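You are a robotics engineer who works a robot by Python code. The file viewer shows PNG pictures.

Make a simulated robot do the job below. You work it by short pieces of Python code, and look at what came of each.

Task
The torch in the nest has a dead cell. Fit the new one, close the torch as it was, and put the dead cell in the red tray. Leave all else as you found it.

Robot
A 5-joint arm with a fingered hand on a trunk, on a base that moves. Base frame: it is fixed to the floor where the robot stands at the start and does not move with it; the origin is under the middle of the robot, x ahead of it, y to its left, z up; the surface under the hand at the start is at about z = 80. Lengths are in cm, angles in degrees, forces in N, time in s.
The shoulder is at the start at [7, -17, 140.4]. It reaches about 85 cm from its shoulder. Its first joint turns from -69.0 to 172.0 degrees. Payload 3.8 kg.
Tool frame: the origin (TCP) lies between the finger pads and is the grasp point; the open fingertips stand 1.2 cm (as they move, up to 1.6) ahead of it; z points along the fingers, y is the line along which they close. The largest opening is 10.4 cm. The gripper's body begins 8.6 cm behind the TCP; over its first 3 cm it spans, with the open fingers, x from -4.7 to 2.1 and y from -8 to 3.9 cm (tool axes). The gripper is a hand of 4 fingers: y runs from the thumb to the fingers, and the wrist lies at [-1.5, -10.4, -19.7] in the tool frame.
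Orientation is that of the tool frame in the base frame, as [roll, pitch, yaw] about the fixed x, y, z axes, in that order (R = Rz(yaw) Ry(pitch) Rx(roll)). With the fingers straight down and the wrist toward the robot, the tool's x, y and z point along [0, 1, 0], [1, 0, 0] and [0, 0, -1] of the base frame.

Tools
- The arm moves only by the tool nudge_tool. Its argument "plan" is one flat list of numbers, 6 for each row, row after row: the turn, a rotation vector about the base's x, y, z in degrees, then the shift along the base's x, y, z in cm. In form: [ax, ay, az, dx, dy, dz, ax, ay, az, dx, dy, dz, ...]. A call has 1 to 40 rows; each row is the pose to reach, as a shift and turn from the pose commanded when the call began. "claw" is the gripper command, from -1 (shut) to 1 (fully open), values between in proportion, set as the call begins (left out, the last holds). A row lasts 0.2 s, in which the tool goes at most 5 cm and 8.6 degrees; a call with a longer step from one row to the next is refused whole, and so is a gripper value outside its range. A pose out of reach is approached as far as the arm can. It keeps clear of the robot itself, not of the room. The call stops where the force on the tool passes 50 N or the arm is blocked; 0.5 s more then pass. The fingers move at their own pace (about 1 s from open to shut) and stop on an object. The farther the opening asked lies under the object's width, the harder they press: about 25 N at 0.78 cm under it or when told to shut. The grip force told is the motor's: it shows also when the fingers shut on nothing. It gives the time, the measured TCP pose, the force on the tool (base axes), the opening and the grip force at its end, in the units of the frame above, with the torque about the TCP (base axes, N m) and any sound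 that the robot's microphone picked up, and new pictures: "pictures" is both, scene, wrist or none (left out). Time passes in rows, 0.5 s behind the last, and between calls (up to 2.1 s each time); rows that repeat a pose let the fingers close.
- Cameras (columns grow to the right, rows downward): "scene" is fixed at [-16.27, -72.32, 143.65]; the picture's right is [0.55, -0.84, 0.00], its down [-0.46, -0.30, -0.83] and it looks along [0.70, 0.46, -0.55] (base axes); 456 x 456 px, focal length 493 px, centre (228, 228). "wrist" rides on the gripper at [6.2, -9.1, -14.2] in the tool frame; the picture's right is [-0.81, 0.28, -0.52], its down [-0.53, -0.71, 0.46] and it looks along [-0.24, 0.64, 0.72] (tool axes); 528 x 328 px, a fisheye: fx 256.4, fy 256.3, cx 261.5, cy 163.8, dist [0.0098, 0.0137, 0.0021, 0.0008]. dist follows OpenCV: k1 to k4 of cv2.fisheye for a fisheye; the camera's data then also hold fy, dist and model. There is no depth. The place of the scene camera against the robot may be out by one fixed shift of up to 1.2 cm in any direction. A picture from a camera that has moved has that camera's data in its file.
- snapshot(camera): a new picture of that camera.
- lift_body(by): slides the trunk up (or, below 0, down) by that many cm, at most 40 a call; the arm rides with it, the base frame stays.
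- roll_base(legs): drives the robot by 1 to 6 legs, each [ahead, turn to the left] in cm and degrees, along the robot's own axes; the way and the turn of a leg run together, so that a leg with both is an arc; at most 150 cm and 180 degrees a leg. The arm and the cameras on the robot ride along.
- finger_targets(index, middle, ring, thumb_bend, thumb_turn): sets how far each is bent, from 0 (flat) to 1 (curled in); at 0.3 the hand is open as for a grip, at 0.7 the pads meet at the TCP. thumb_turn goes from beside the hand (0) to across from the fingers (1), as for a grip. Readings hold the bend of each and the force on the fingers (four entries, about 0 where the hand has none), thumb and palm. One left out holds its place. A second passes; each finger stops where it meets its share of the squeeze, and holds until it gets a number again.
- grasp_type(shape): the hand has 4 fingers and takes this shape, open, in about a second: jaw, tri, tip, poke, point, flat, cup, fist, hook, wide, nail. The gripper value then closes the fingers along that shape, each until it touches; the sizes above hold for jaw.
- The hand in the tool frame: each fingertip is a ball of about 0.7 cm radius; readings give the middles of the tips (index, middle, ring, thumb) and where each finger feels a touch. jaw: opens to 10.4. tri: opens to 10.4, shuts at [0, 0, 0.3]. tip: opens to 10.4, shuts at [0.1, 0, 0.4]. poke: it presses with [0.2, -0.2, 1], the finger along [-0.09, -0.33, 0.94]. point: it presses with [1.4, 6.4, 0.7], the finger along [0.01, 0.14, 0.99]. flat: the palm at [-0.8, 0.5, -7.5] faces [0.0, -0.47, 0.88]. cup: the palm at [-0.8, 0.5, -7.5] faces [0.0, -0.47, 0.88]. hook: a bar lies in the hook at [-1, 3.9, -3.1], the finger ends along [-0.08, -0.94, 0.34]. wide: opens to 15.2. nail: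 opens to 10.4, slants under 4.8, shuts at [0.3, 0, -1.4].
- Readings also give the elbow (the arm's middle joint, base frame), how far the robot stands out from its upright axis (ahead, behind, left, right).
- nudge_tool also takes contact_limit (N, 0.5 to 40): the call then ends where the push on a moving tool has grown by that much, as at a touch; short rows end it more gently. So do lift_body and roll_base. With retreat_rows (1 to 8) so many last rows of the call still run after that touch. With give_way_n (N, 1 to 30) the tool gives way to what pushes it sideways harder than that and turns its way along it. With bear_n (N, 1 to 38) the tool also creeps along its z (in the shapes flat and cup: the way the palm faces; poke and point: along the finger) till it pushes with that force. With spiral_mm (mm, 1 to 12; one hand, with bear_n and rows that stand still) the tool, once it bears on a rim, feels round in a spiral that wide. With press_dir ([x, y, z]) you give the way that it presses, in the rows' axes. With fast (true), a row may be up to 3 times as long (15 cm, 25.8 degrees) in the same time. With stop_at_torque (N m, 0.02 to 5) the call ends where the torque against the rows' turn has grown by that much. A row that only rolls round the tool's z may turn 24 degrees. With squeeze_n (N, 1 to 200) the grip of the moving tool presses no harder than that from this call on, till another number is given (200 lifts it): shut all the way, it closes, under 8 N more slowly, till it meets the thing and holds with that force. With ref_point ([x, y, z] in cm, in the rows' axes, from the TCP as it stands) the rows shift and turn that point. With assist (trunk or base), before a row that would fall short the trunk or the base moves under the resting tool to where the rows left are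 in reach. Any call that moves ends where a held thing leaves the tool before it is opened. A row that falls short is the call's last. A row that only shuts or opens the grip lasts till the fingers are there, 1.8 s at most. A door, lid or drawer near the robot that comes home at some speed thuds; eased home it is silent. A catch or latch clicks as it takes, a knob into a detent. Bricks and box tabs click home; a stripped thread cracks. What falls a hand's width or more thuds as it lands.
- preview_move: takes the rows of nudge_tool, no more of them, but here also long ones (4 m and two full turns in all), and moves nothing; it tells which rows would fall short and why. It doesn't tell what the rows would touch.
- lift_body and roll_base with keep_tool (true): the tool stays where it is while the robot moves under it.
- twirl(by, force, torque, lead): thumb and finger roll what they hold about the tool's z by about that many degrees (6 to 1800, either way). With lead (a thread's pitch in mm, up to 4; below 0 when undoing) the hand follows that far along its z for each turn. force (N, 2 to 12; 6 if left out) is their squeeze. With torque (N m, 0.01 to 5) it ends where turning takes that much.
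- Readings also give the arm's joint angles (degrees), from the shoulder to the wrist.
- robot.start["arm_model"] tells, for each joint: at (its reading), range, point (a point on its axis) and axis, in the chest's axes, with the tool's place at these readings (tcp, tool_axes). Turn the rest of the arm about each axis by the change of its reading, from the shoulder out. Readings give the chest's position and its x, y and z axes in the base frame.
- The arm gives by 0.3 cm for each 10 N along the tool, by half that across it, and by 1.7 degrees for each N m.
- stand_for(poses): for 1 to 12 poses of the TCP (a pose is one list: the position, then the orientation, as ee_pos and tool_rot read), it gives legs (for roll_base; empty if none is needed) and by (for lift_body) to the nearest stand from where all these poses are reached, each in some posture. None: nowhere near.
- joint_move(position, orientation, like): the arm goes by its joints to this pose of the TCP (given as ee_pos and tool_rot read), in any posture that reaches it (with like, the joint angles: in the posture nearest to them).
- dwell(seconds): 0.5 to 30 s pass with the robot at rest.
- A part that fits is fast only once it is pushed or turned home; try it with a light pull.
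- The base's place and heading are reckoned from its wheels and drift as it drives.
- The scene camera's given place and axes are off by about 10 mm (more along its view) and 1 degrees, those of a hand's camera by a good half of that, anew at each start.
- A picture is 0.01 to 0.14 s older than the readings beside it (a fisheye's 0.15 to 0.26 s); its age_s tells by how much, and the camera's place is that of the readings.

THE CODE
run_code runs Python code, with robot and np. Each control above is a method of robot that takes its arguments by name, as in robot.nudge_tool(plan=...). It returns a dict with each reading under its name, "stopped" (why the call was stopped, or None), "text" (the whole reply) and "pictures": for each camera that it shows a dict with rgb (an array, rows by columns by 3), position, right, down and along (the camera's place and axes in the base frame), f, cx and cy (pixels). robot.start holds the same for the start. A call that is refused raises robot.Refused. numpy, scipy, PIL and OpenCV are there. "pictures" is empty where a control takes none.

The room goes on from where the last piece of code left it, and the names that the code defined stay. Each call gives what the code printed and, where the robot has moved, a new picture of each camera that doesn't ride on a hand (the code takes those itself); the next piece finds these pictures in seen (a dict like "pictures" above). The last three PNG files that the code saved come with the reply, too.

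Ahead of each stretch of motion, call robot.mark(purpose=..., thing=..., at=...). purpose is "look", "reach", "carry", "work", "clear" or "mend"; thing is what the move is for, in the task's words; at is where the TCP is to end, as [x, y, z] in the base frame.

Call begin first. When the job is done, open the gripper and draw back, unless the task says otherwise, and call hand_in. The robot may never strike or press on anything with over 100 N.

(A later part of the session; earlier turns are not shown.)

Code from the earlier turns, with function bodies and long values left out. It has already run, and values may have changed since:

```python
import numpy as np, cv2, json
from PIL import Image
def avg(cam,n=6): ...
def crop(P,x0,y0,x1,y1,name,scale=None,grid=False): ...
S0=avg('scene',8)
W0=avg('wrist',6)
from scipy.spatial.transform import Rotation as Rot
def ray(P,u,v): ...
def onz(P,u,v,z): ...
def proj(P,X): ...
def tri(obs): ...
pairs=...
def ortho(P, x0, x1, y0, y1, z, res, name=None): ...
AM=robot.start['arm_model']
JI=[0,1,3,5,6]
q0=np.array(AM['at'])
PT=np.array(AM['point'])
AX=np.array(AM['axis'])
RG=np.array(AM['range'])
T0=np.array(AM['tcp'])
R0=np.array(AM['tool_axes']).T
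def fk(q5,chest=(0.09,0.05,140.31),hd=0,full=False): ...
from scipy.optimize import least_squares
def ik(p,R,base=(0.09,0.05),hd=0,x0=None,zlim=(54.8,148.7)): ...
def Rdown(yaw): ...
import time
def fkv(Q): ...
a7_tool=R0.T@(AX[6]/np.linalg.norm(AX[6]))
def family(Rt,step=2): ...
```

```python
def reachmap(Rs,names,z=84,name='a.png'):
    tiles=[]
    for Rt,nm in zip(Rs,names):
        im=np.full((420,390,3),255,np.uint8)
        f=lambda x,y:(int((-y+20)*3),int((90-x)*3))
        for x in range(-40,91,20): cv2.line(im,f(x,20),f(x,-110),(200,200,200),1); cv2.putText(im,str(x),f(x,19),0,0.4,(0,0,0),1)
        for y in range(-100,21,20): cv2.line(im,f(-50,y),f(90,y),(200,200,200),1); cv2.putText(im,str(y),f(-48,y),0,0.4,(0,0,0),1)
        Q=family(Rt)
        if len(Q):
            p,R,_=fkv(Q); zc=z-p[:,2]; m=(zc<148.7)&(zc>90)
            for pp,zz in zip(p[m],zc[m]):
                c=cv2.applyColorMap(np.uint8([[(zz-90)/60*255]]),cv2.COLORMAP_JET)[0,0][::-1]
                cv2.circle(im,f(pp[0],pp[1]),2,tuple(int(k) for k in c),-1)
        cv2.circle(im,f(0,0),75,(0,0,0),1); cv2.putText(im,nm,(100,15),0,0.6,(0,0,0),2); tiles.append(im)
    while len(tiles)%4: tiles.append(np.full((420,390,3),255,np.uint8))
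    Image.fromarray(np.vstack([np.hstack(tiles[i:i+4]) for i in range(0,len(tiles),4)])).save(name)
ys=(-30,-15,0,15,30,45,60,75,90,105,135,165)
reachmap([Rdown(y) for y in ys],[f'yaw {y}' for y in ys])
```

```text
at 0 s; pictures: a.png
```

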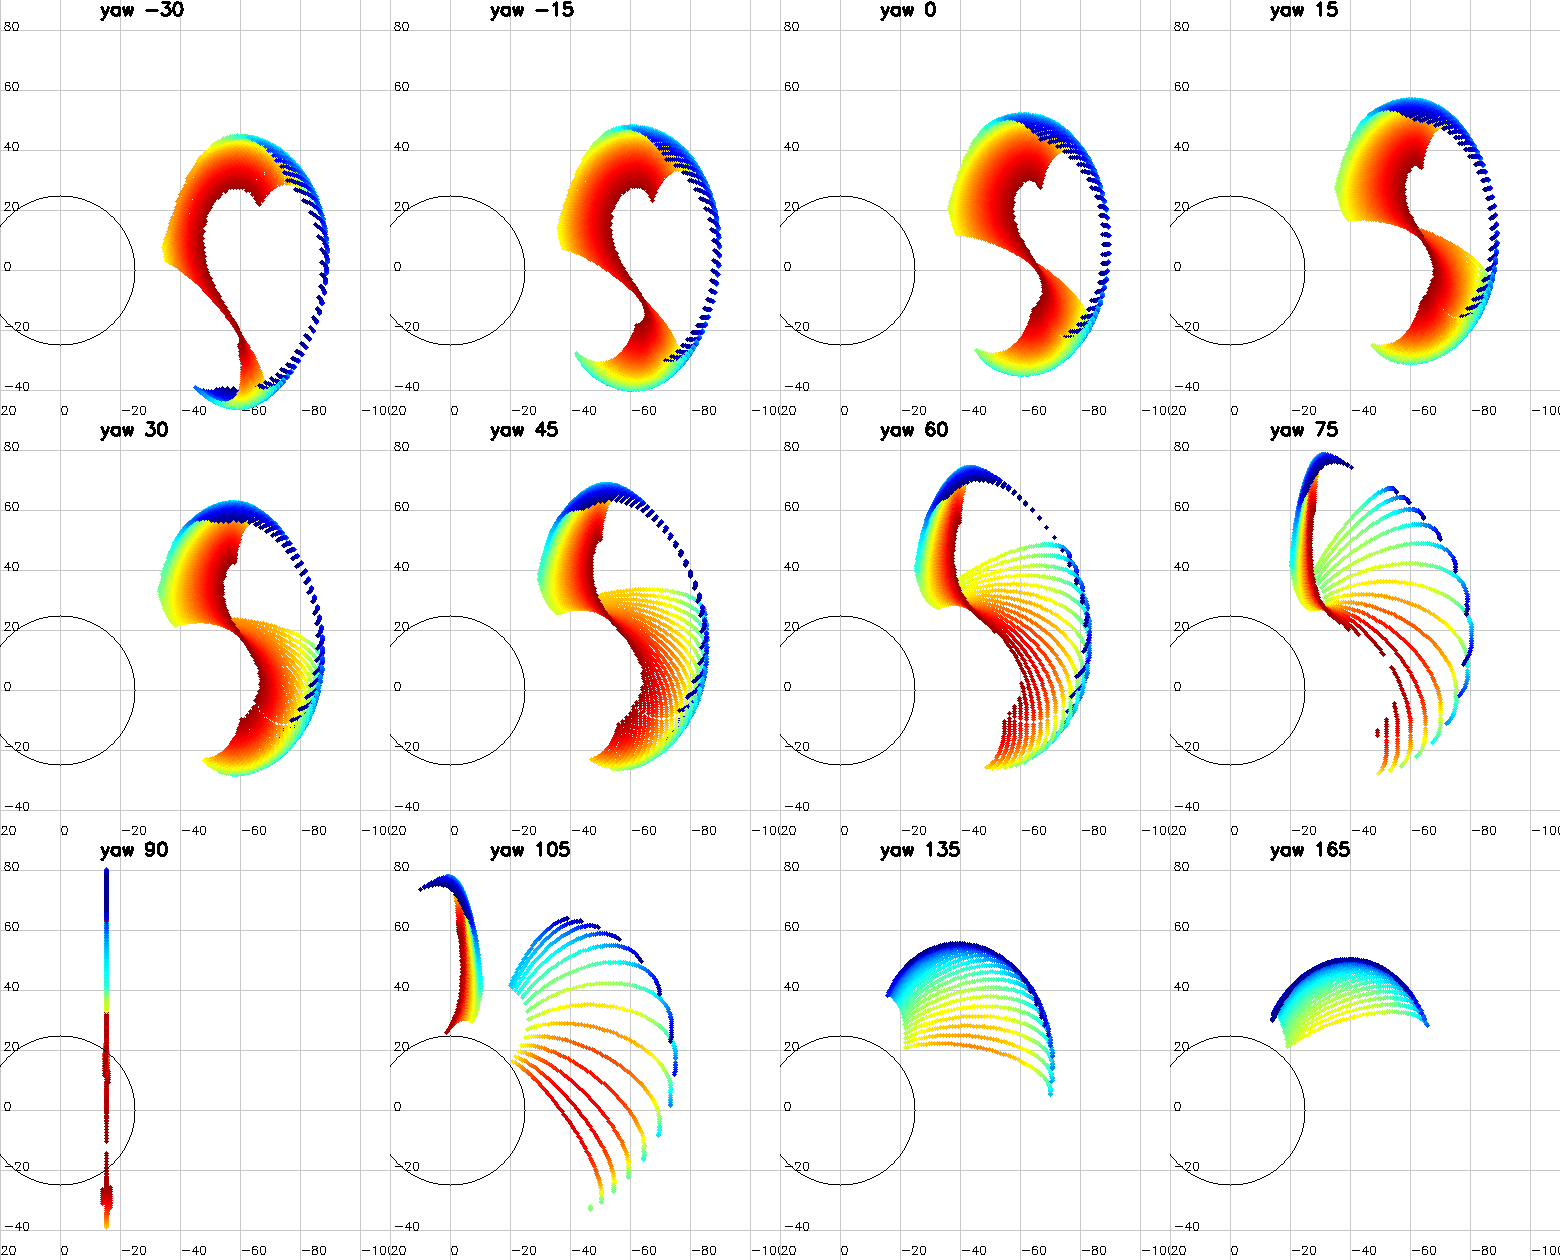

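```python
for plan in ([0,0,0,0,0,-5],[0,0,0,0,0,-15],[0,0,0,0,0,-5,0,0,0,0,0,-10,0,0,0,0,0,-15,0,0,0,0,0,-20],[0,0,-16,-2.8,26.7,-10],[0,0,-16,-2.8,26.7,-10,0,0,-16,-2.8,26.7,-20],[0,0,0,10,0,0],[0,0,-100,0,10,0]):
    r=robot.preview_move(plan=plan); print(plan,'\n',r['text'],'\n')
print(r.keys())
for poses in ([[38,-37.5,84.5,180,0,74],[40.5,-28,85,180,0,74],[41.5,-24,84,180,0,74],[55,-37,81.5,180,0,-16],[67,-71,86,180,0,74]],[[38,-37.5,84.5,180,0,74],[40.5,-28,85,180,0,74],[41.5,-24,84,180,0,74],[55,-37,81.5,180,0,-16]]):
    r=robot.stand_for(poses=poses); print(r['text'])
```

```text
[0, 0, 0, 0, 0, -5] 
 would fall short: row 1 (row 1: the arm can't take that pose from this posture; short by 4.7 cm and 0.0 degrees; the last pose is in reach with the trunk moved by -5.0 cm; with assist the robot looks for a place from which the rows are in reach)
fingertips at the last pose, as now bent (base frame): [[46.6, -63.6, 99.4], [46.7, -65.3, 99.3], [46.7, -67.0, 99.7], [34.9, -64.2, 99.5]] 

[0, 0, 0, 0, 0, -15] 
 would fall short: row 1 (row 1: the arm can't take that pose from this posture; short by 14.7 cm and 0.0 degrees; the last pose is in reach with the trunk moved by -15.0 cm; with assist the robot looks for a place from which the rows are in reach)
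fingertips at the last pose, as now bent (base frame): [[46.6, -63.6, 89.4], [46.7, -65.3, 89.3], [46.7, -67.0, 89.7], [34.9, -64.2, 89.5]] 

[0, 0, 0, 0, 0, -5, 0, 0, 0, 0, 0, -10, 0, 0, 0, 0, 0, -15, 0, 0, 0, 0, 0, -20] 
 would fall short: row 1, 2, 3, 4 (row 1: the arm can't take that pose from this posture; short by 4.7 cm and 0.0 degrees; the last pose is in reach with the trunk moved by -20.0 cm; with assist the robot looks for a place from which the rows are in reach)
fingertips at the last pose, as now bent (base frame): [[46.6, -63.6, 84.4], [46.7, -65.3, 84.3], [46.7, -67.0, 84.7], [34.9, -64.2, 84.5]] 

[0, 0, -16, -2.8, 26.7, -10] 
 would fall short: row 1 (row 1: the arm can't take that pose from this posture; short by 28.4 cm and 16.0 degrees; no clear posture reaches the last pose from here; with assist the robot looks for a place from which the rows are in reach)
fingertips at the last pose, as now bent (base frame): [[43.8, -38.6, 94.4], [43.4, -40.2, 94.3], [42.9, -41.9, 94.7], [32.4, -35.9, 94.5]] 

[0, 0, -16, -2.8, 26.7, -10, 0, 0, -16, -2.8, 26.7, -20] 
 would fall short: row 1, 2 (row 1: the arm can't take that pose from this posture; short by 28.4 cm and 16.0 degrees; no clear posture reaches the last pose from here; it does with the tool turned by [-15.0, 26.0, 0.0] degrees about the base axes; with assist the robot looks for a place from which the rows are in reach)
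fingertips at the last pose, as now bent (base frame): [[43.8, -38.6, 84.4], [43.4, -40.2, 84.3], [42.9, -41.9, 84.7], [32.4, -35.9, 84.5]] 

[0, 0, 0, 10, 0, 0] 
 would fall short: row 1 (row 1: the arm can't take that pose from this posture; short by 9.9 cm and 0.0 degrees; no clear posture reaches the last pose from here; it does with the base 10.0 cm ahead and 0.0 to the left; with assist the robot looks for a place from which the rows are in reach)
fingertips at the last pose, as now bent (base frame): [[56.6, -63.6, 104.4], [56.7, -65.3, 104.3], [56.7, -67.0, 104.7], [44.9, -64.2, 104.5]] 

[0, 0, -100, 0, 10, 0] 
 would fall short: row 1 (row 1: the arm can't take that pose from this posture; short by 10.0 cm and 100.0 degrees; no clear posture reaches the last pose from here; with assist the robot looks for a place from which the rows are in reach)
fingertips at the last pose, as now bent (base frame): [[40.4, -60.1, 104.4], [38.7, -59.9, 104.3], [37.0, -59.6, 104.7], [41.9, -48.4, 104.5]] 

dict_keys(['stopped', 'text', 'would fall short', 'fingertips at the last pose, as now bent (base frame)', 'pictures'])
legs: None
by: None
legs: None
by: None
at 0 s; pictures: scene
```

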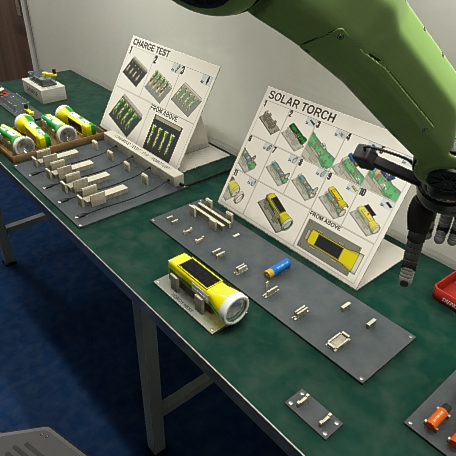

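```python
for d in (0.3,0.5,1,2,3,-0.3,-0.5,-1,-2,-3):
    r=robot.preview_move(plan=[0,0,0,0,0,d]); print(d,r['text'].split('\n')[0][:200])
for v in ([1,0,0],[0,1,0],[0,-1,0],[0,3,0],[-1,0,0]):
    r=robot.preview_move(plan=[0,0,0]+v); print(v,r['text'].split('\n')[0][:200])
qs=q0[JI]; p0,Rr0=fk(qs)
def rows_from_q(Q,p0,Rr0,chest=(0.09,0.05,140.31)):
    rows=[]
    for q in Q:
        p,R=fk(q,chest); rows+=list(np.degrees(Rot.from_matrix(R@Rr0.T).as_rotvec()))+list(p-p0)
    return [float(x) for x in rows]
qt=np.array([-57.28,108.35,124.79,-44.84,121.53])
Q=[qs+(qt-qs)*s for s in np.linspace(0,1,13)[1:]]
r=robot.preview_move(plan=rows_from_q(Q,p0,Rr0)); print(r['text'])
print(fk(qt))
for poses in ([[38,-37.5,84.5,180,0,74]],[[40.5,-28,85,180,0,74]],[[55,-37,81.5,180,0,-16]],[[38,-37.5,84.5,180,0,74],[40.5,-28,85,180,0,74]]):
    r=robot.stand_for(poses=poses); print(r['text'])
```

```text
0.3 every row is in reach
0.5 would fall short: row 1 (row 1: the arm can't take that pose from this posture; short by 0.4 cm and 0.0 degrees; no clear posture reaches the last pose from here; with assist the robot looks for a pla
1 would fall short: row 1 (row 1: the arm can't take that pose from this posture; short by 0.9 cm and 0.0 degrees; no clear posture reaches the last pose from here; with assist the robot looks for a pla
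2 would fall short: row 1 (row 1: the arm can't take that pose from this posture; short by 1.9 cm and 0.0 degrees; the last pose is in reach with the trunk moved by -45.0 cm; with assist the robot looks
3 would fall short: row 1 (row 1: the arm can't take that pose from this posture; short by 2.9 cm and 0.0 degrees; no clear posture reaches the last pose from here; with assist the robot looks for a pla
-0.3 every row is in reach
-0.5 every row is in reach
-1 would fall short: row 1 (row 1: the arm can't take that pose from this posture; short by 0.8 cm and 0.0 degrees; no clear posture reaches the last pose from here; it does with the tool turned by [0.0,
-2 would fall short: row 1 (row 1: the arm can't take that pose from this posture; short by 1.8 cm and 0.0 degrees; no clear posture reaches the last pose from here; with assist the robot looks for a pla
-3 would fall short: row 1 (row 1: the arm can't take that pose from this posture; short by 2.8 cm and 0.0 degrees; the last pose is in reach with the trunk moved by -50.0 cm; with assist the robot looks
[1, 0, 0] would fall short: row 1 (row 1: the arm can't take that pose from this posture; short by 0.8 cm and 0.0 degrees; no clear posture reaches the last pose from here; it does with the tool turned by [0.0,
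[0, 1, 0] would fall short: row 1 (row 1: the arm can't take that pose from this posture; short by 0.8 cm and 0.0 degrees; no clear posture reaches the last pose from here; with assist the robot looks for a pla
[0, -1, 0] would fall short: row 1 (row 1: the arm can't take that pose from this posture; short by 0.8 cm and 0.0 degrees; the last pose is in reach with the trunk moved by -45.0 cm; with assist the robot looks
[0, 3, 0] would fall short: row 1 (row 1: the arm can't take that pose from this posture; short by 2.8 cm and 0.0 degrees; no clear posture reaches the last pose from here; with assist the robot looks for a pla
[-1, 0, 0] would fall short: row 1 (row 1: the arm can't take that pose from this posture; short by 0.8 cm and 0.0 degrees; no clear posture reaches the last pose from here; with assist the robot looks for a pla
every row is in reach
fingertips at the last pose, as now bent (base frame): [[43.7, -38.6, 100.3], [43.3, -40.3, 100.2], [42.8, -41.9, 100.6], [32.2, -36.0, 100.4]]
(array([ 38.  , -37.5 , 100.55]), array([[ 0.28,  0.96, -0.  ],
       [ 0.96, -0.28,  0.  ],
       [ 0.  , -0.  , -1.  ]]))
legs: [[0.0, 15.0]]
by: 0.0
legs: [[7.5, 0.0]]
by: 0.0
legs: [[7.5, 0.0], [0.0, 15.0]]
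by: -10.0
legs: [[0.0, 15.0]]
by: 0.0
at 0 s; pictures: scene
```

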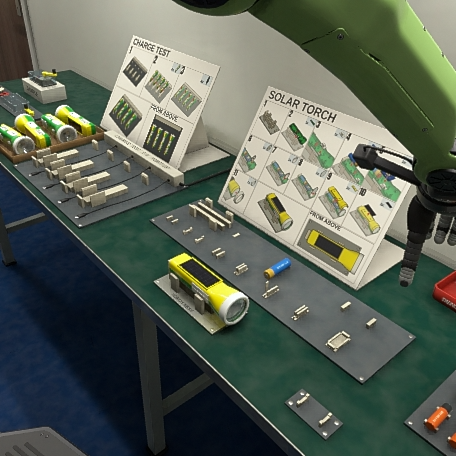

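```python
S0=avg('scene',16)
crop(S0,218,165,268,215,'a.png',scale=22)
crop(S0,225,245,395,365,'b.png',grid=True)
crop(S0,145,190,260,265,'c.png',grid=True)
print('leg foot',onz(S0,157,455,0),'leg top',onz(S0,143,305,76))
for uv in [(0,433),(48,427),(88,455)]:
    print([onz(S0,*uv,z) for z in (15,25,35)])
```

```text
leg foot [45.92 -5.03  0.  ] leg top [ 36.26 -17.37  76.  ]
[array([19.66, 30.44, 15.  ]), array([16.87, 22.46, 25.  ]), array([14.08, 14.47, 35.  ])]
[array([28.62, 20.38, 15.  ]), array([25.13, 13.17, 25.  ]), array([21.64,  5.97, 35.  ])]
[array([28.87,  4.01, 15.  ]), array([25.36, -1.92, 25.  ]), array([21.85, -7.86, 35.  ])]
at 0 s; pictures: a.png, b.png, c.png
```

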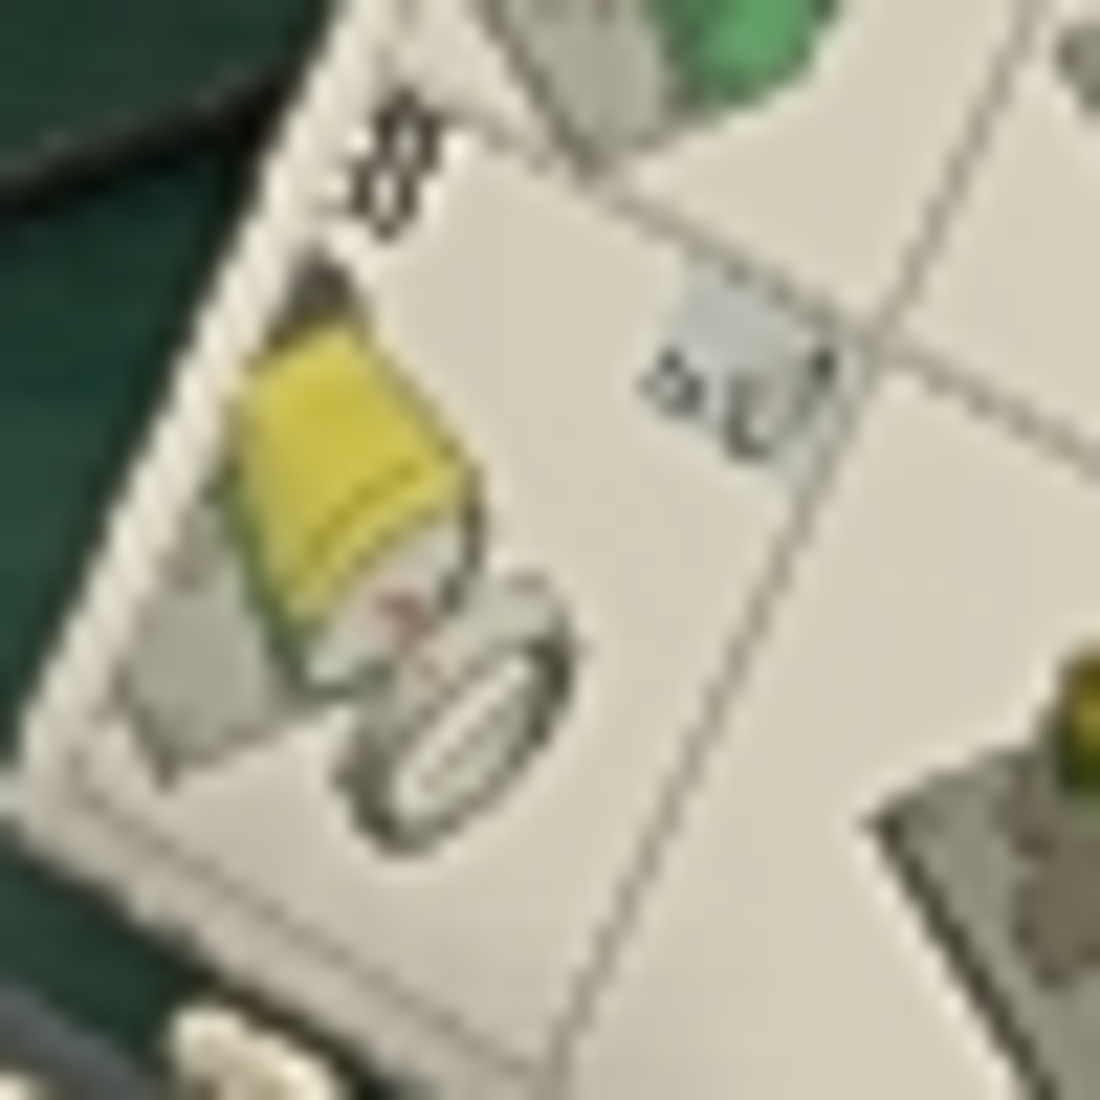

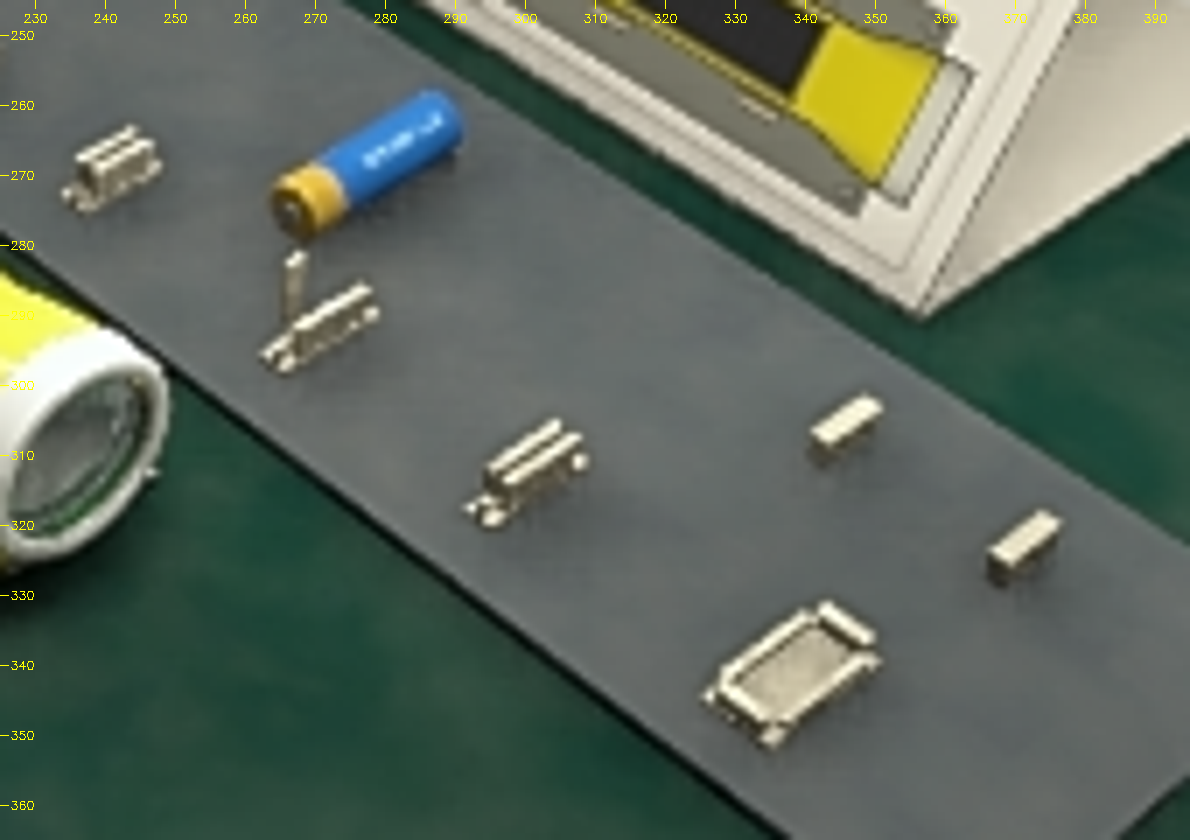

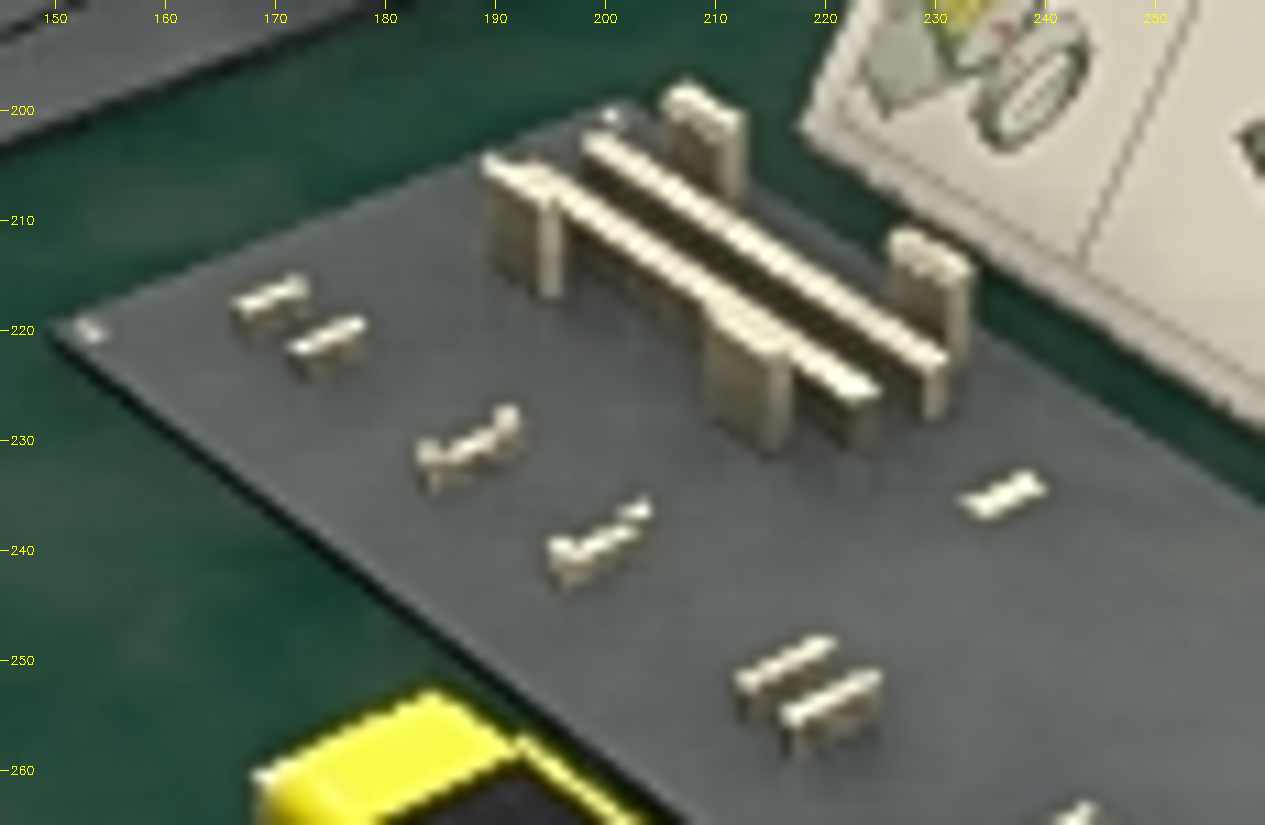

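```python
un=lambda v:np.array(v,float)/np.linalg.norm(v)
SH=np.array([7.0,-16.91,0.01]); e0=un(AX[3]); j20=un(AX[1]); a70=un(AX[6]); U0=PT[3]-SH; F0=PT[5]-PT[3]; LF=np.linalg.norm(F0)
Wt=R0.T@(PT[5]-T0); print('wrist in tool',Wt)
B0=np.stack([e0,j20,np.cross(e0,j20)],1); Uloc=B0.T@U0
def sang(a,b,ax): return np.degrees(np.arctan2(np.cross(a,b)@ax,a@b))
wrap=lambda x:(x+180)%360-180
def ika(p,R,base=(0.09,0.05,0.0),zr=(85,148.7),n=128):
    """all solutions [j1,j2,j4,j6,j7,zc]"""
    Rb=Rot.from_euler('z',base[2],degrees=True).as_matrix()
    Rl=Rb.T@R; pl=Rb.T@(np.array(p,float)-[base[0],base[1],0]); W=pl+Rl@Wt; a=Rl@a7_tool
    def geo(zc,s1,s2):
        D=W-SH-np.outer(zc,[0,0,1.]); e=np.cross(D,a); e=s1*e/np.linalg.norm(e,axis=1)[:,None]
        j=np.cross([0,1.,0],e); j=s2*j/np.linalg.norm(j,axis=1)[:,None]
        U=Uloc[0]*e+Uloc[1]*j+Uloc[2]*np.cross(e,j)
        return np.linalg.norm(D-U,axis=1)-LF,e,j,U,D
    zs=np.linspace(zr[0],zr[1],n); out=[]
    for s1 in(1,-1):
        for s2 in(1,-1):
            g=geo(zs,s1,s2)[0]
            for i in np.where(g[:-1]*g[1:]<0)[0]:
                lo,hi,gl,gh=zs[i],zs[i+1],g[i],g[i+1]
                for k in range(4):
                    z=lo+(hi-lo)*gl/(gl-gh); gg,e,j,U,D=geo(np.array([z]),s1,s2)
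                    if gg[0]*gl>0: lo,gl=z,gg[0]
                    else: hi,gh=z,gg[0]
                if abs(gg[0])>0.02: continue
                e,j,U,D=e[0],j[0],U[0],D[0]
                j1=q0[0]+sang(j20,j,np.array([0,-1.,0])); R1=Rot.from_rotvec([0,-np.radians(j1-q0[0]),0]).as_matrix()
                j2=q0[1]+sang(R1@e0,e,j); R12=np.stack([e,j,np.cross(e,j)],1)@B0.T
                d4=sang(R12@F0,D-U,e); d46=sang(R12@a70,a,e)
                Rr=(Rot.from_rotvec(e*np.radians(d46)).as_matrix()@R12).T@Rl@R0.T
                j7=q0[6]+np.degrees(Rot.from_matrix(Rr).as_rotvec()@a70)
                q=wrap(np.array([j1,j2,q0[3]+d4,q0[5]+d46-d4,j7]))
                m=np.min(np.minimum(q-RG[JI,0],RG[JI,1]-q))
                if m>0: out.append((np.r_[q,z],m))
    return out
print(ika([38,-37.5,84.5],Rdown(74)))
TH=-16.3
nv=np.array([np.cos(np.radians(TH)),np.sin(np.radians(TH)),0]); av=np.array([nv[1],-nv[0],0]); zv=np.array([0,0,1.])
def Rg(yaw,beta=0,rho=0):
    # beta: about the tool's closing axis (positive: fingers point toward tool +x); rho: about the horizontal tool x
    return Rdown(yaw)@Rot.from_euler('x',rho,degrees=True).as_matrix()@Rot.from_euler('y',beta,degrees=True).as_matrix()
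YT=90+TH
def best(p,R,b,zr=(85,142)):
    s=ika(p,R,b,zr=zr,n=58)
    return max(s,key=lambda t:t[1]) if s else (None,-1)
t=time.time(); res=[]
pb=np.array([38,-37.5,84.5]); pr=np.array([44.5,-54.5,83.7]); psh=np.array([40.3,-29,85]); pc=np.array([41.5,-24,84]); pn=np.array([55,-37,81.3]); pt=np.array([67,-71,83])
for h in (-15,0,15,30,45):
  for dn in (0,5,10):
    for da in (0,-5,-10,-15,-20,-25):
        bxy=nv*dn+av*da; b=(bxy[0],bxy[1],h)
        msh=max(best(psh,Rg(YT,be),b)[1] for be in (-8,0,8))
        if msh<0: continue
        mb=max(min(best(pb,Rg(YT,be),b)[1],best(pr,Rg(YT,be),b)[1]) for be in (-15,0,15))
        mc=max((min(best(pn,Rg(YT-90,be),b)[1],best(pc,Rg(YT,be),b)[1]),be) for be in (-15,0,15,30,45))
        mt=max(best(pt,Rg(y,0,r),b)[1] for y in (20,45,70) for r in (0,-25))
        print(h,dn,da,'shell %.0f bezel %.0f cell %.0f (b%d) tray %.0f'%(msh,mb,mc[0],mc[1],mt))
print(time.time()-t)
```

```text
wrist in tool [ -1.5  -10.45 -19.73]
[(array([-57.28, 108.32, 124.77, -44.84, 121.5 , 124.27]), np.float64(8.723925355990403))]
-15 0 -5 shell 31 bezel 20 cell -1 (b45) tray -1
-15 0 -10 shell 14 bezel 19 cell -1 (b45) tray -1
-15 0 -15 shell 17 bezel 12 cell -1 (b45) tray -1
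-15 0 -20 shell 16 bezel 12 cell -1 (b45) tray -1
-15 0 -25 shell 15 bezel 4 cell -1 (b45) tray -1
-15 5 -5 shell 23 bezel 18 cell -1 (b45) tray -1
-15 5 -10 shell 12 bezel 16 cell -1 (b45) tray -1
-15 5 -15 shell 15 bezel 16 cell -1 (b45) tray -1
-15 5 -20 shell 15 bezel 13 cell -1 (b45) tray -1
-15 5 -25 shell 14 bezel 13 cell 23 (b45) tray -1
-15 10 -10 shell 7 bezel 14 cell -1 (b45) tray -1
-15 10 -15 shell 14 bezel 14 cell -1 (b45) tray -1
-15 10 -20 shell 13 bezel 14 cell 14 (b45) tray -1
-15 10 -25 shell 13 bezel 13 cell 19 (b45) tray -1
0 0 0 shell 20 bezel 16 cell -1 (b45) tray -1
0 0 -5 shell 42 bezel 15 cell -1 (b45) tray -1
0 0 -10 shell 13 bezel 15 cell -1 (b45) tray -1
0 0 -15 shell 14 bezel 15 cell 21 (b45) tray -1
0 0 -20 shell 14 bezel 10 cell 22 (b45) tray -1
0 0 -25 shell 14 bezel 4 cell 22 (b45) tray -1
0 5 0 shell 7 bezel 15 cell -1 (b45) tray -1
0 5 -5 shell 24 bezel 15 cell -1 (b45) tray -1
0 5 -10 shell 14 bezel 15 cell 0 (b45) tray -1
0 5 -15 shell 15 bezel 15 cell 19 (b45) tray -1
0 5 -20 shell 16 bezel 15 cell 19 (b45) tray -1
0 5 -25 shell 17 bezel 11 cell 19 (b45) tray -1
0 10 0 shell 14 bezel 15 cell -1 (b45) tray 28
0 10 -5 shell 10 bezel 15 cell -1 (b45) tray -1
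0 10 -10 shell 19 bezel 15 cell 3 (b45) tray 2
0 10 -15 shell 19 bezel 15 cell 15 (b45) tray -1
0 10 -20 shell 19 bezel 15 cell 20 (b0) tray -1
0 10 -25 shell 18 bezel 12 cell 19 (b0) tray -1
15 0 0 shell 35 bezel 17 cell -1 (b45) tray 15
15 0 -5 shell 27 bezel 17 cell 18 (b30) tray -1
15 0 -10 shell 24 bezel 16 cell 21 (b30) tray -1
15 5 0 shell 5 bezel -1 cell -1 (b45) tray 48
45 10 -25 shell 1 bezel -1 cell 1 (b30) tray -1
4.194537878036499
at 0 s; pictures: none, as the robot has not moved
```

```python
crop(W0,225,115,325,200,'a.png',grid=True); crop(S0,416,255,456,325,'b.png',grid=True)
tf=lambda X:np.array([np.dot(X,nv),np.dot(X,av),X[2]])
ft=lambda n,a,z:n*nv+a*av+z*zv
for z in (80,82,83,84):
    print(z,[tf(onz(W0,u/3,v/3,z)) for u,v in ((716,436),(790,377),(835,555))], tf(onz(S0,435,287,z)))
t=time.time()
pt=ft(84,48.5,83)
for h in (5,10,15,20,25):
  for dn in (0,3,6,9):
    for da in (0,-2.5,-5,-7.5,-10):
        bxy=nv*dn+av*da; b=(bxy[0],bxy[1],h)
        msh=max((best(psh,Rg(YT,be),b)[1],be) for be in (-8,0,8))
        if msh[0]<0: continue
        mb=max((min(best(pb,Rg(YT,be),b)[1],best(pr,Rg(YT,be),b)[1]),be) for be in (-15,0,15,30))
        mcs=[(min(best(pn,Rg(YT-90,be),b)[1],best(pc,Rg(YT,be),b)[1]),be) for be in (0,10,20,30,40)]
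        mc=([m for m in mcs if m[0]>3]+[(-1,0)])[0]
        mt=max((best(pt,Rg(y,be,r),b)[1],y,be,r) for y in (0,20,45,70) for r in (0,-20,-35) for be in (0,20))
        if mc[0]>0: print(h,dn,da,'shell %.0f (%d) bezel %.0f (%d) cell %.0f (b%d) tray %.0f %s'%(*msh,*mb,mc[0],mc[1],mt[0],mt[1:]))
print(time.time()-t)
```

```text
80 [array([82.59, 43.66, 80.  ]), array([92.59, 44.  , 80.  ]), array([82.69, 55.33, 80.  ])] [84.43 43.47 80.  ]
82 [array([80.74, 43.82, 82.  ]), array([90.22, 44.15, 82.  ]), array([80.83, 54.89, 82.  ])] [81.92 44.43 82.  ]
83 [array([79.81, 43.9 , 83.  ]), array([89.04, 44.22, 83.  ]), array([79.9 , 54.67, 83.  ])] [80.67 44.91 83.  ]
84 [array([78.89, 43.98, 84.  ]), array([87.86, 44.29, 84.  ]), array([78.98, 54.45, 84.  ])] [79.42 45.39 84.  ]
5 0 -10 shell 14 (8) bezel 18 (30) cell 9 (b30) tray -1 (70, 20, 0)
5 3 -10 shell 15 (8) bezel 18 (30) cell 8 (b20) tray 15 (20, 20, -35)
5 6 -10 shell 19 (0) bezel 17 (30) cell 5 (b10) tray 14 (20, 20, -20)
5 9 -7.5 shell 19 (8) bezel 16 (15) cell 3 (b40) tray 58 (20, 20, -35)
5 9 -10 shell 19 (8) bezel 16 (30) cell 8 (b10) tray 49 (20, 20, -35)
10 0 -5 shell 36 (-8) bezel 19 (30) cell 3 (b30) tray 33 (20, 20, -35)
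10 0 -7.5 shell 37 (-8) bezel 19 (30) cell 7 (b10) tray 20 (20, 20, -35)
10 0 -10 shell 17 (8) bezel 19 (30) cell 8 (b0) tray -1 (70, 20, 0)
10 3 -5 shell 22 (-8) bezel 19 (30) cell 3 (b20) tray 44 (20, 20, -35)
10 3 -7.5 shell 24 (-8) bezel 19 (30) cell 4 (b0) tray 32 (20, 20, -35)
10 3 -10 shell 21 (0) bezel 19 (30) cell 14 (b0) tray 4 (45, 0, -35)
10 6 -5 shell 22 (8) bezel 18 (30) cell 4 (b20) tray 55 (20, 20, -35)
10 6 -7.5 shell 22 (8) bezel 18 (30) cell 12 (b10) tray 46 (20, 20, -35)
15 0 -2.5 shell 27 (-8) bezel 21 (30) cell 7 (b10) tray 39 (20, 20, -35)
15 0 -5 shell 27 (-8) bezel 21 (30) cell 11 (b0) tray 26 (20, 20, -35)
15 0 -7.5 shell 22 (0) bezel 21 (30) cell 20 (b0) tray 18 (20, 20, -35)
15 0 -10 shell 24 (0) bezel 21 (30) cell 18 (b0) tray -1 (70, 20, 0)
15 3 -2.5 shell 14 (-8) bezel 21 (30) cell 5 (b0) tray 50 (20, 20, -35)
20 0 0 shell 21 (-8) bezel -1 (30) cell 14 (b0) tray 43 (20, 20, -35)
5.690519094467163
at 0 s; pictures: a.png, b.png
```

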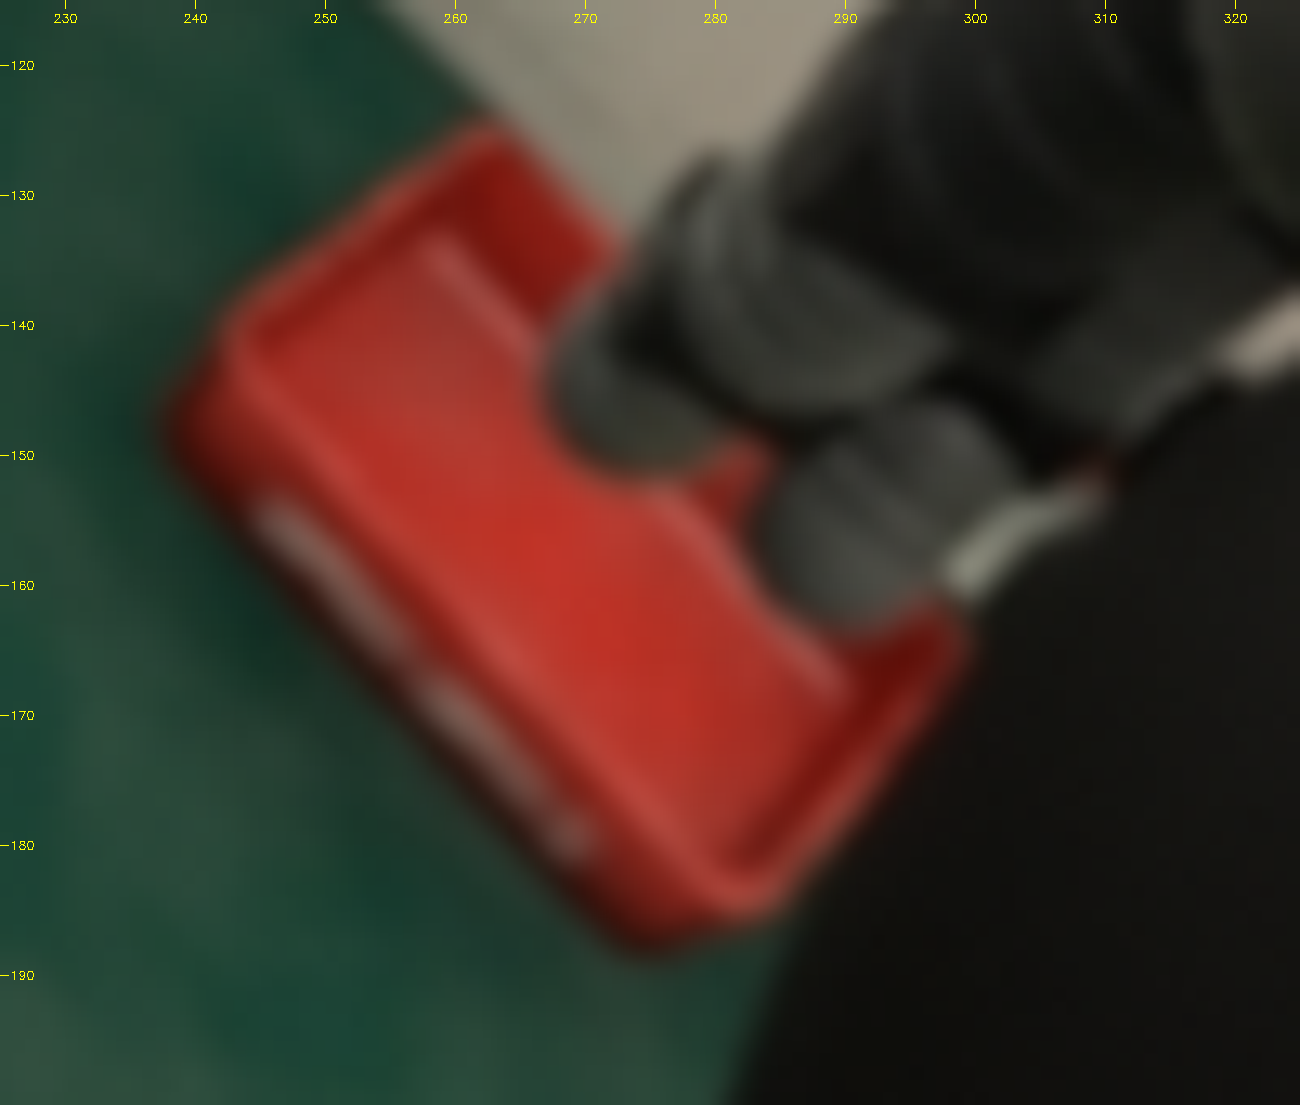

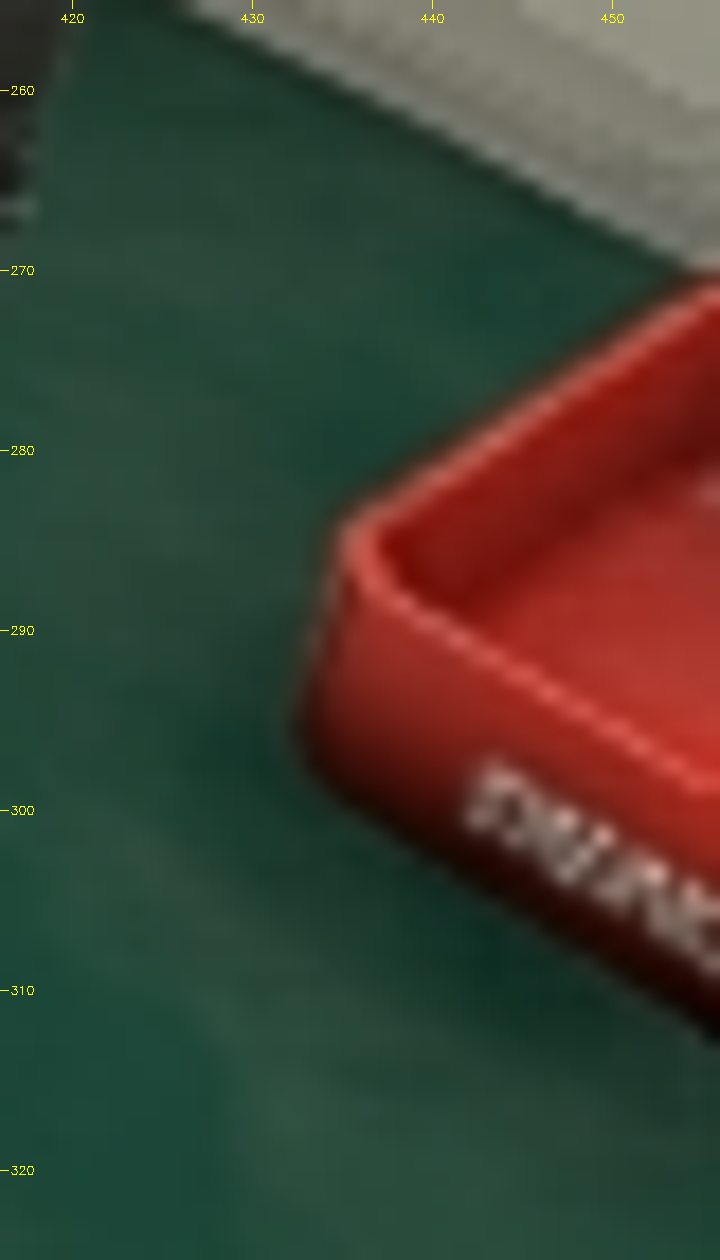

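```python
def fkb(x,b): return fk(x[:5],(b[0],b[1],x[5]),b[2])
def normal(x,b):
    p,R=fkb(x,b); J=[]
    for i in range(5):
        y=x.copy(); y[i]+=0.01; p2,R2=fkb(y,b); J.append(np.r_[p2-p,Rot.from_matrix(R2@R.T).as_rotvec()])
    w=np.linalg.svd(np.array(J))[2][-1]; w=w/np.linalg.norm(w[:3])*np.sign(w[2]); return tf(w[:3]),tf(w[3:])
def show(nm,p,R,b):
    s=ika(p,R,b)
    if not s: print('   ',nm,'none')
    for x,m in s:
        f,mm=normal(x,b); print('   ',nm,np.round(x,0),'m%.0f'%m,'N(n,a,z)',f,'M',np.round(mm,0))
for h,dn,da in ((0,0,0),(15,0,0),(15,0,-6),(10,3,-8),(5,6,-10),(10,0,-10),(0,8,-20)):
    bxy=nv*dn+av*da; b=(bxy[0],bxy[1],h); print(h,dn,da)
    show('bezel',pb,Rg(YT),b); show('bezel15',pb,Rg(YT,15),b); show('rest',pr,Rg(YT),b); show('shell',psh,Rg(YT),b); show('cell',pc,Rg(YT),b); show('cell15',pc,Rg(YT,15),b); show('new',pn,Rg(YT-90),b); show('new15',pn,Rg(YT-90,15),b)
```

```text
0 0 0
    bezel [-58. 109. 125. -45. 122. 124.] m8 N(n,a,z) [-0.11  0.46  0.88] M [  2. -19.  -0.]
    bezel15 [-50.  91. 117. -25. 113. 126.] m16 N(n,a,z) [-0.47  0.5   0.73] M [5. 1. 2.]
    rest [-57. 109.  88.  -8. 122. 123.] m9 N(n,a,z) [-0.54 -0.01  0.84] M [-7. -9. -5.]
    shell none
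    cell [-12.  14. 119. -72.  24. 131.] m25 N(n,a,z) [0.28 0.93 0.23] M [ 42. -21.  28.]
    cell15 [-49. 133. 140. -48. 154. 114.] m4 N(n,a,z) [0.01 0.58 0.82] M [-11. -21.  -3.]
    new none
    new15 none
15 0 0
    bezel [-43.  54. 102. -35.  78. 139.] m23 N(n,a,z) [-0.92  0.31  0.26] M [-1. 55. -3.]
    bezel15 [-46.  56.  93. -12.  89. 140.] m20 N(n,a,z) [-0.69  0.29  0.66] M [ 1. 32. -9.]
    rest [-54.  82.  76.  -5. 107. 131.] m12 N(n,a,z) [-0.64 -0.01  0.77] M [ 0. 11.  0.]
    shell [-59.  94. 131. -60. 120. 126.] m7 N(n,a,z) [0.02 0.65 0.76] M [ 10. -12.   6.]
    shell [-31.  36. 105. -47.  58. 141.] m35 N(n,a,z) [0.88 0.32 0.35] M [ 28. -65.  21.]
    cell [-27.  33. 118. -62.  54. 135.] m26 N(n,a,z) [0.71 0.52 0.47] M [ 29. -52.  21.]
    cell15 [-50.  80. 131. -49. 113. 125.] m13 N(n,a,z) [-0.26  0.81  0.52] M [14.  6.  7.]
    new none
    new15 none
15 0 -6
    bezel [-42.  52.  87. -21.  75. 143.] m24 N(n,a,z) [-0.9   0.12  0.43] M [-6. 52. -6.]
    bezel15 [-46.  56.  81.   0.  89. 141.] m20 N(n,a,z) [-0.67  0.09  0.73] M [ -3.  29. -10.]
    rest [-54.  80.  64.   7. 105. 130.] m12 N(n,a,z) [-0.67 -0.21  0.72] M [-4. 12. -2.]
    shell [-46.  60. 112. -43.  84. 136.] m20 N(n,a,z) [-0.83  0.49  0.26] M [ 7. 47.  2.]
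    cell [-56.  87. 130. -58. 113. 126.] m10 N(n,a,z) [-0.15  0.74  0.65] M [15. -1.  8.]
    cell [-32.  38. 105. -46.  59. 140.] m34 N(n,a,z) [0.91 0.26 0.32] M [ 26. -67.  20.]
    cell15 [-47.  60. 113. -32.  93. 134.] m19 N(n,a,z) [-0.63  0.59  0.5 ] M [ 9. 30. -3.]
    new [  16.   37.   68. -100.  106.  129.] m15 N(n,a,z) [-0.65  0.64  0.41] M [46.  6.  3.]
    new15 [  5.  39.  82. -94. 120. 129.] m21 N(n,a,z) [-0.4   0.76  0.52] M [46. -8.  7.]
10 3 -8
    bezel [-44.  54.  92. -21.  74. 141.] m22 N(n,a,z) [-0.85  0.15  0.5 ] M [-6. 45. -6.]
    bezel15 [-48.  58.  85.  -0.  88. 140.] m18 N(n,a,z) [-0.64  0.1   0.76] M [-4. 25. -9.]
    rest [-54.  82.  67.   7. 103. 130.] m12 N(n,a,z) [-0.65 -0.21  0.73] M [-4. 10. -2.]
    shell [-46.  59. 115. -43.  79. 135.] m20 N(n,a,z) [-0.84  0.46  0.28] M [ 4. 45. -0.]
    cell [-54.  83. 134. -59. 105. 126.] m10 N(n,a,z) [-0.27  0.79  0.54] M [16.  6.  9.]
    cell [-32.  35. 106. -44.  53. 140.] m34 N(n,a,z) [0.91 0.33 0.26] M [ 33. -65.  25.]
    cell15 [-48.  61. 116. -32.  91. 132.] m18 N(n,a,z) [-0.6   0.59  0.54] M [ 8. 25. -3.]
    new [  15.   37.   82. -109.  102.  125.] m6 N(n,a,z) [-0.6   0.73  0.33] M [46.  6.  4.]
    new15 [   4.   40.   93. -101.  117.  125.] m14 N(n,a,z) [-0.38  0.8   0.46] M [45. -6.  8.]
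5 6 -10
    bezel [-46.  57.  96. -21.  73. 140.] m20 N(n,a,z) [-0.8   0.17  0.57] M [-4. 39. -5.]
    bezel15 [-50.  61.  88.   0.  87. 139.] m16 N(n,a,z) [-0.61  0.1   0.79] M [-4. 21. -8.]
    rest [-54.  84.  70.   7. 101. 129.] m12 N(n,a,z) [-0.63 -0.22  0.74] M [-5.  8. -3.]
    shell [-47.  59. 117. -42.  75. 135.] m19 N(n,a,z) [-0.82  0.46  0.35] M [ 3. 41. -1.]
    cell [-52.  79. 136. -59.  96. 125.] m8 N(n,a,z) [-0.39  0.8   0.45] M [16. 12.  8.]
    cell [-30.  28.  99. -36.  43. 144.] m36 N(n,a,z) [0.84 0.51 0.17] M [ 47. -61.  35.]
    cell15 [-50.  63. 120. -31.  89. 132.] m16 N(n,a,z) [-0.57  0.59  0.57] M [ 7. 21. -2.]
    new none
    new15 [   4.   40.  102. -107.  113.  121.] m8 N(n,a,z) [-0.39  0.83  0.39] M [42. -3. 10.]
10 0 -10
    bezel [-48.  65.  92. -20.  85. 138.] m18 N(n,a,z) [-0.74  0.22  0.64] M [ 2. 30.  0.]
    bezel15 [-48.  65.  82.   3.  94. 138.] m18 N(n,a,z) [-0.63  0.05  0.77] M [-3. 20. -7.]
    rest [-55.  87.  61.  13. 108. 127.] m11 N(n,a,z) [-0.66 -0.31  0.69] M [-7.  7. -4.]
    shell [-51.  73. 113. -40.  94. 133.] m15 N(n,a,z) [-0.6   0.56  0.58] M [11. 21.  6.]
    cell [-56.  89. 126. -52. 110. 127.] m10 N(n,a,z) [-0.23  0.68  0.7 ] M [13. -2.  7.]
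    cell15 [-49.  69. 113. -28.  99. 131.] m17 N(n,a,z) [-0.55  0.55  0.63] M [ 8. 18. -0.]
    new [  20.   39.   75. -107.   98.  123.] m8 N(n,a,z) [-0.73  0.62  0.27] M [43. 11.  6.]
    new15 [  9.  40.  84. -95. 114. 126.] m20 N(n,a,z) [-0.49  0.74  0.46] M [46. -3. 10.]
0 8 -20
    bezel [-50.  65.  84.  -5.  78. 139.] m16 N(n,a,z) [-0.66 -0.04  0.75] M [-5. 23. -4.]
    bezel15 [-51.  68.  75.  17.  90. 136.] m15 N(n,a,z) [-0.55 -0.18  0.82] M [-9. 13. -9.]
    rest [-54.  89.  54.  26. 103. 123.] m12 N(n,a,z) [-0.6  -0.52  0.6 ] M [-11.   6.  -6.]
    shell [-49.  62. 102. -23.  75. 138.] m17 N(n,a,z) [-0.74  0.24  0.63] M [-1. 30. -2.]
    cell [-49.  62. 113. -34.  74. 134.] m17 N(n,a,z) [-0.76  0.4   0.52] M [ 2. 32. -1.]
    cell15 [-51.  65. 103. -11.  86. 135.] m15 N(n,a,z) [-0.59  0.3   0.75] M [-0. 18. -5.]
    new [ 12.  38.  76. -96.  96. 129.] m19 N(n,a,z) [-0.67  0.59  0.45] M [47. 10.  6.]
    new15 [  1.  39.  85. -84. 111. 130.] m31 N(n,a,z) [-0.43  0.69  0.59] M [49. -5. 10.]
at 0 s; pictures: none, as the robot has not moved
```

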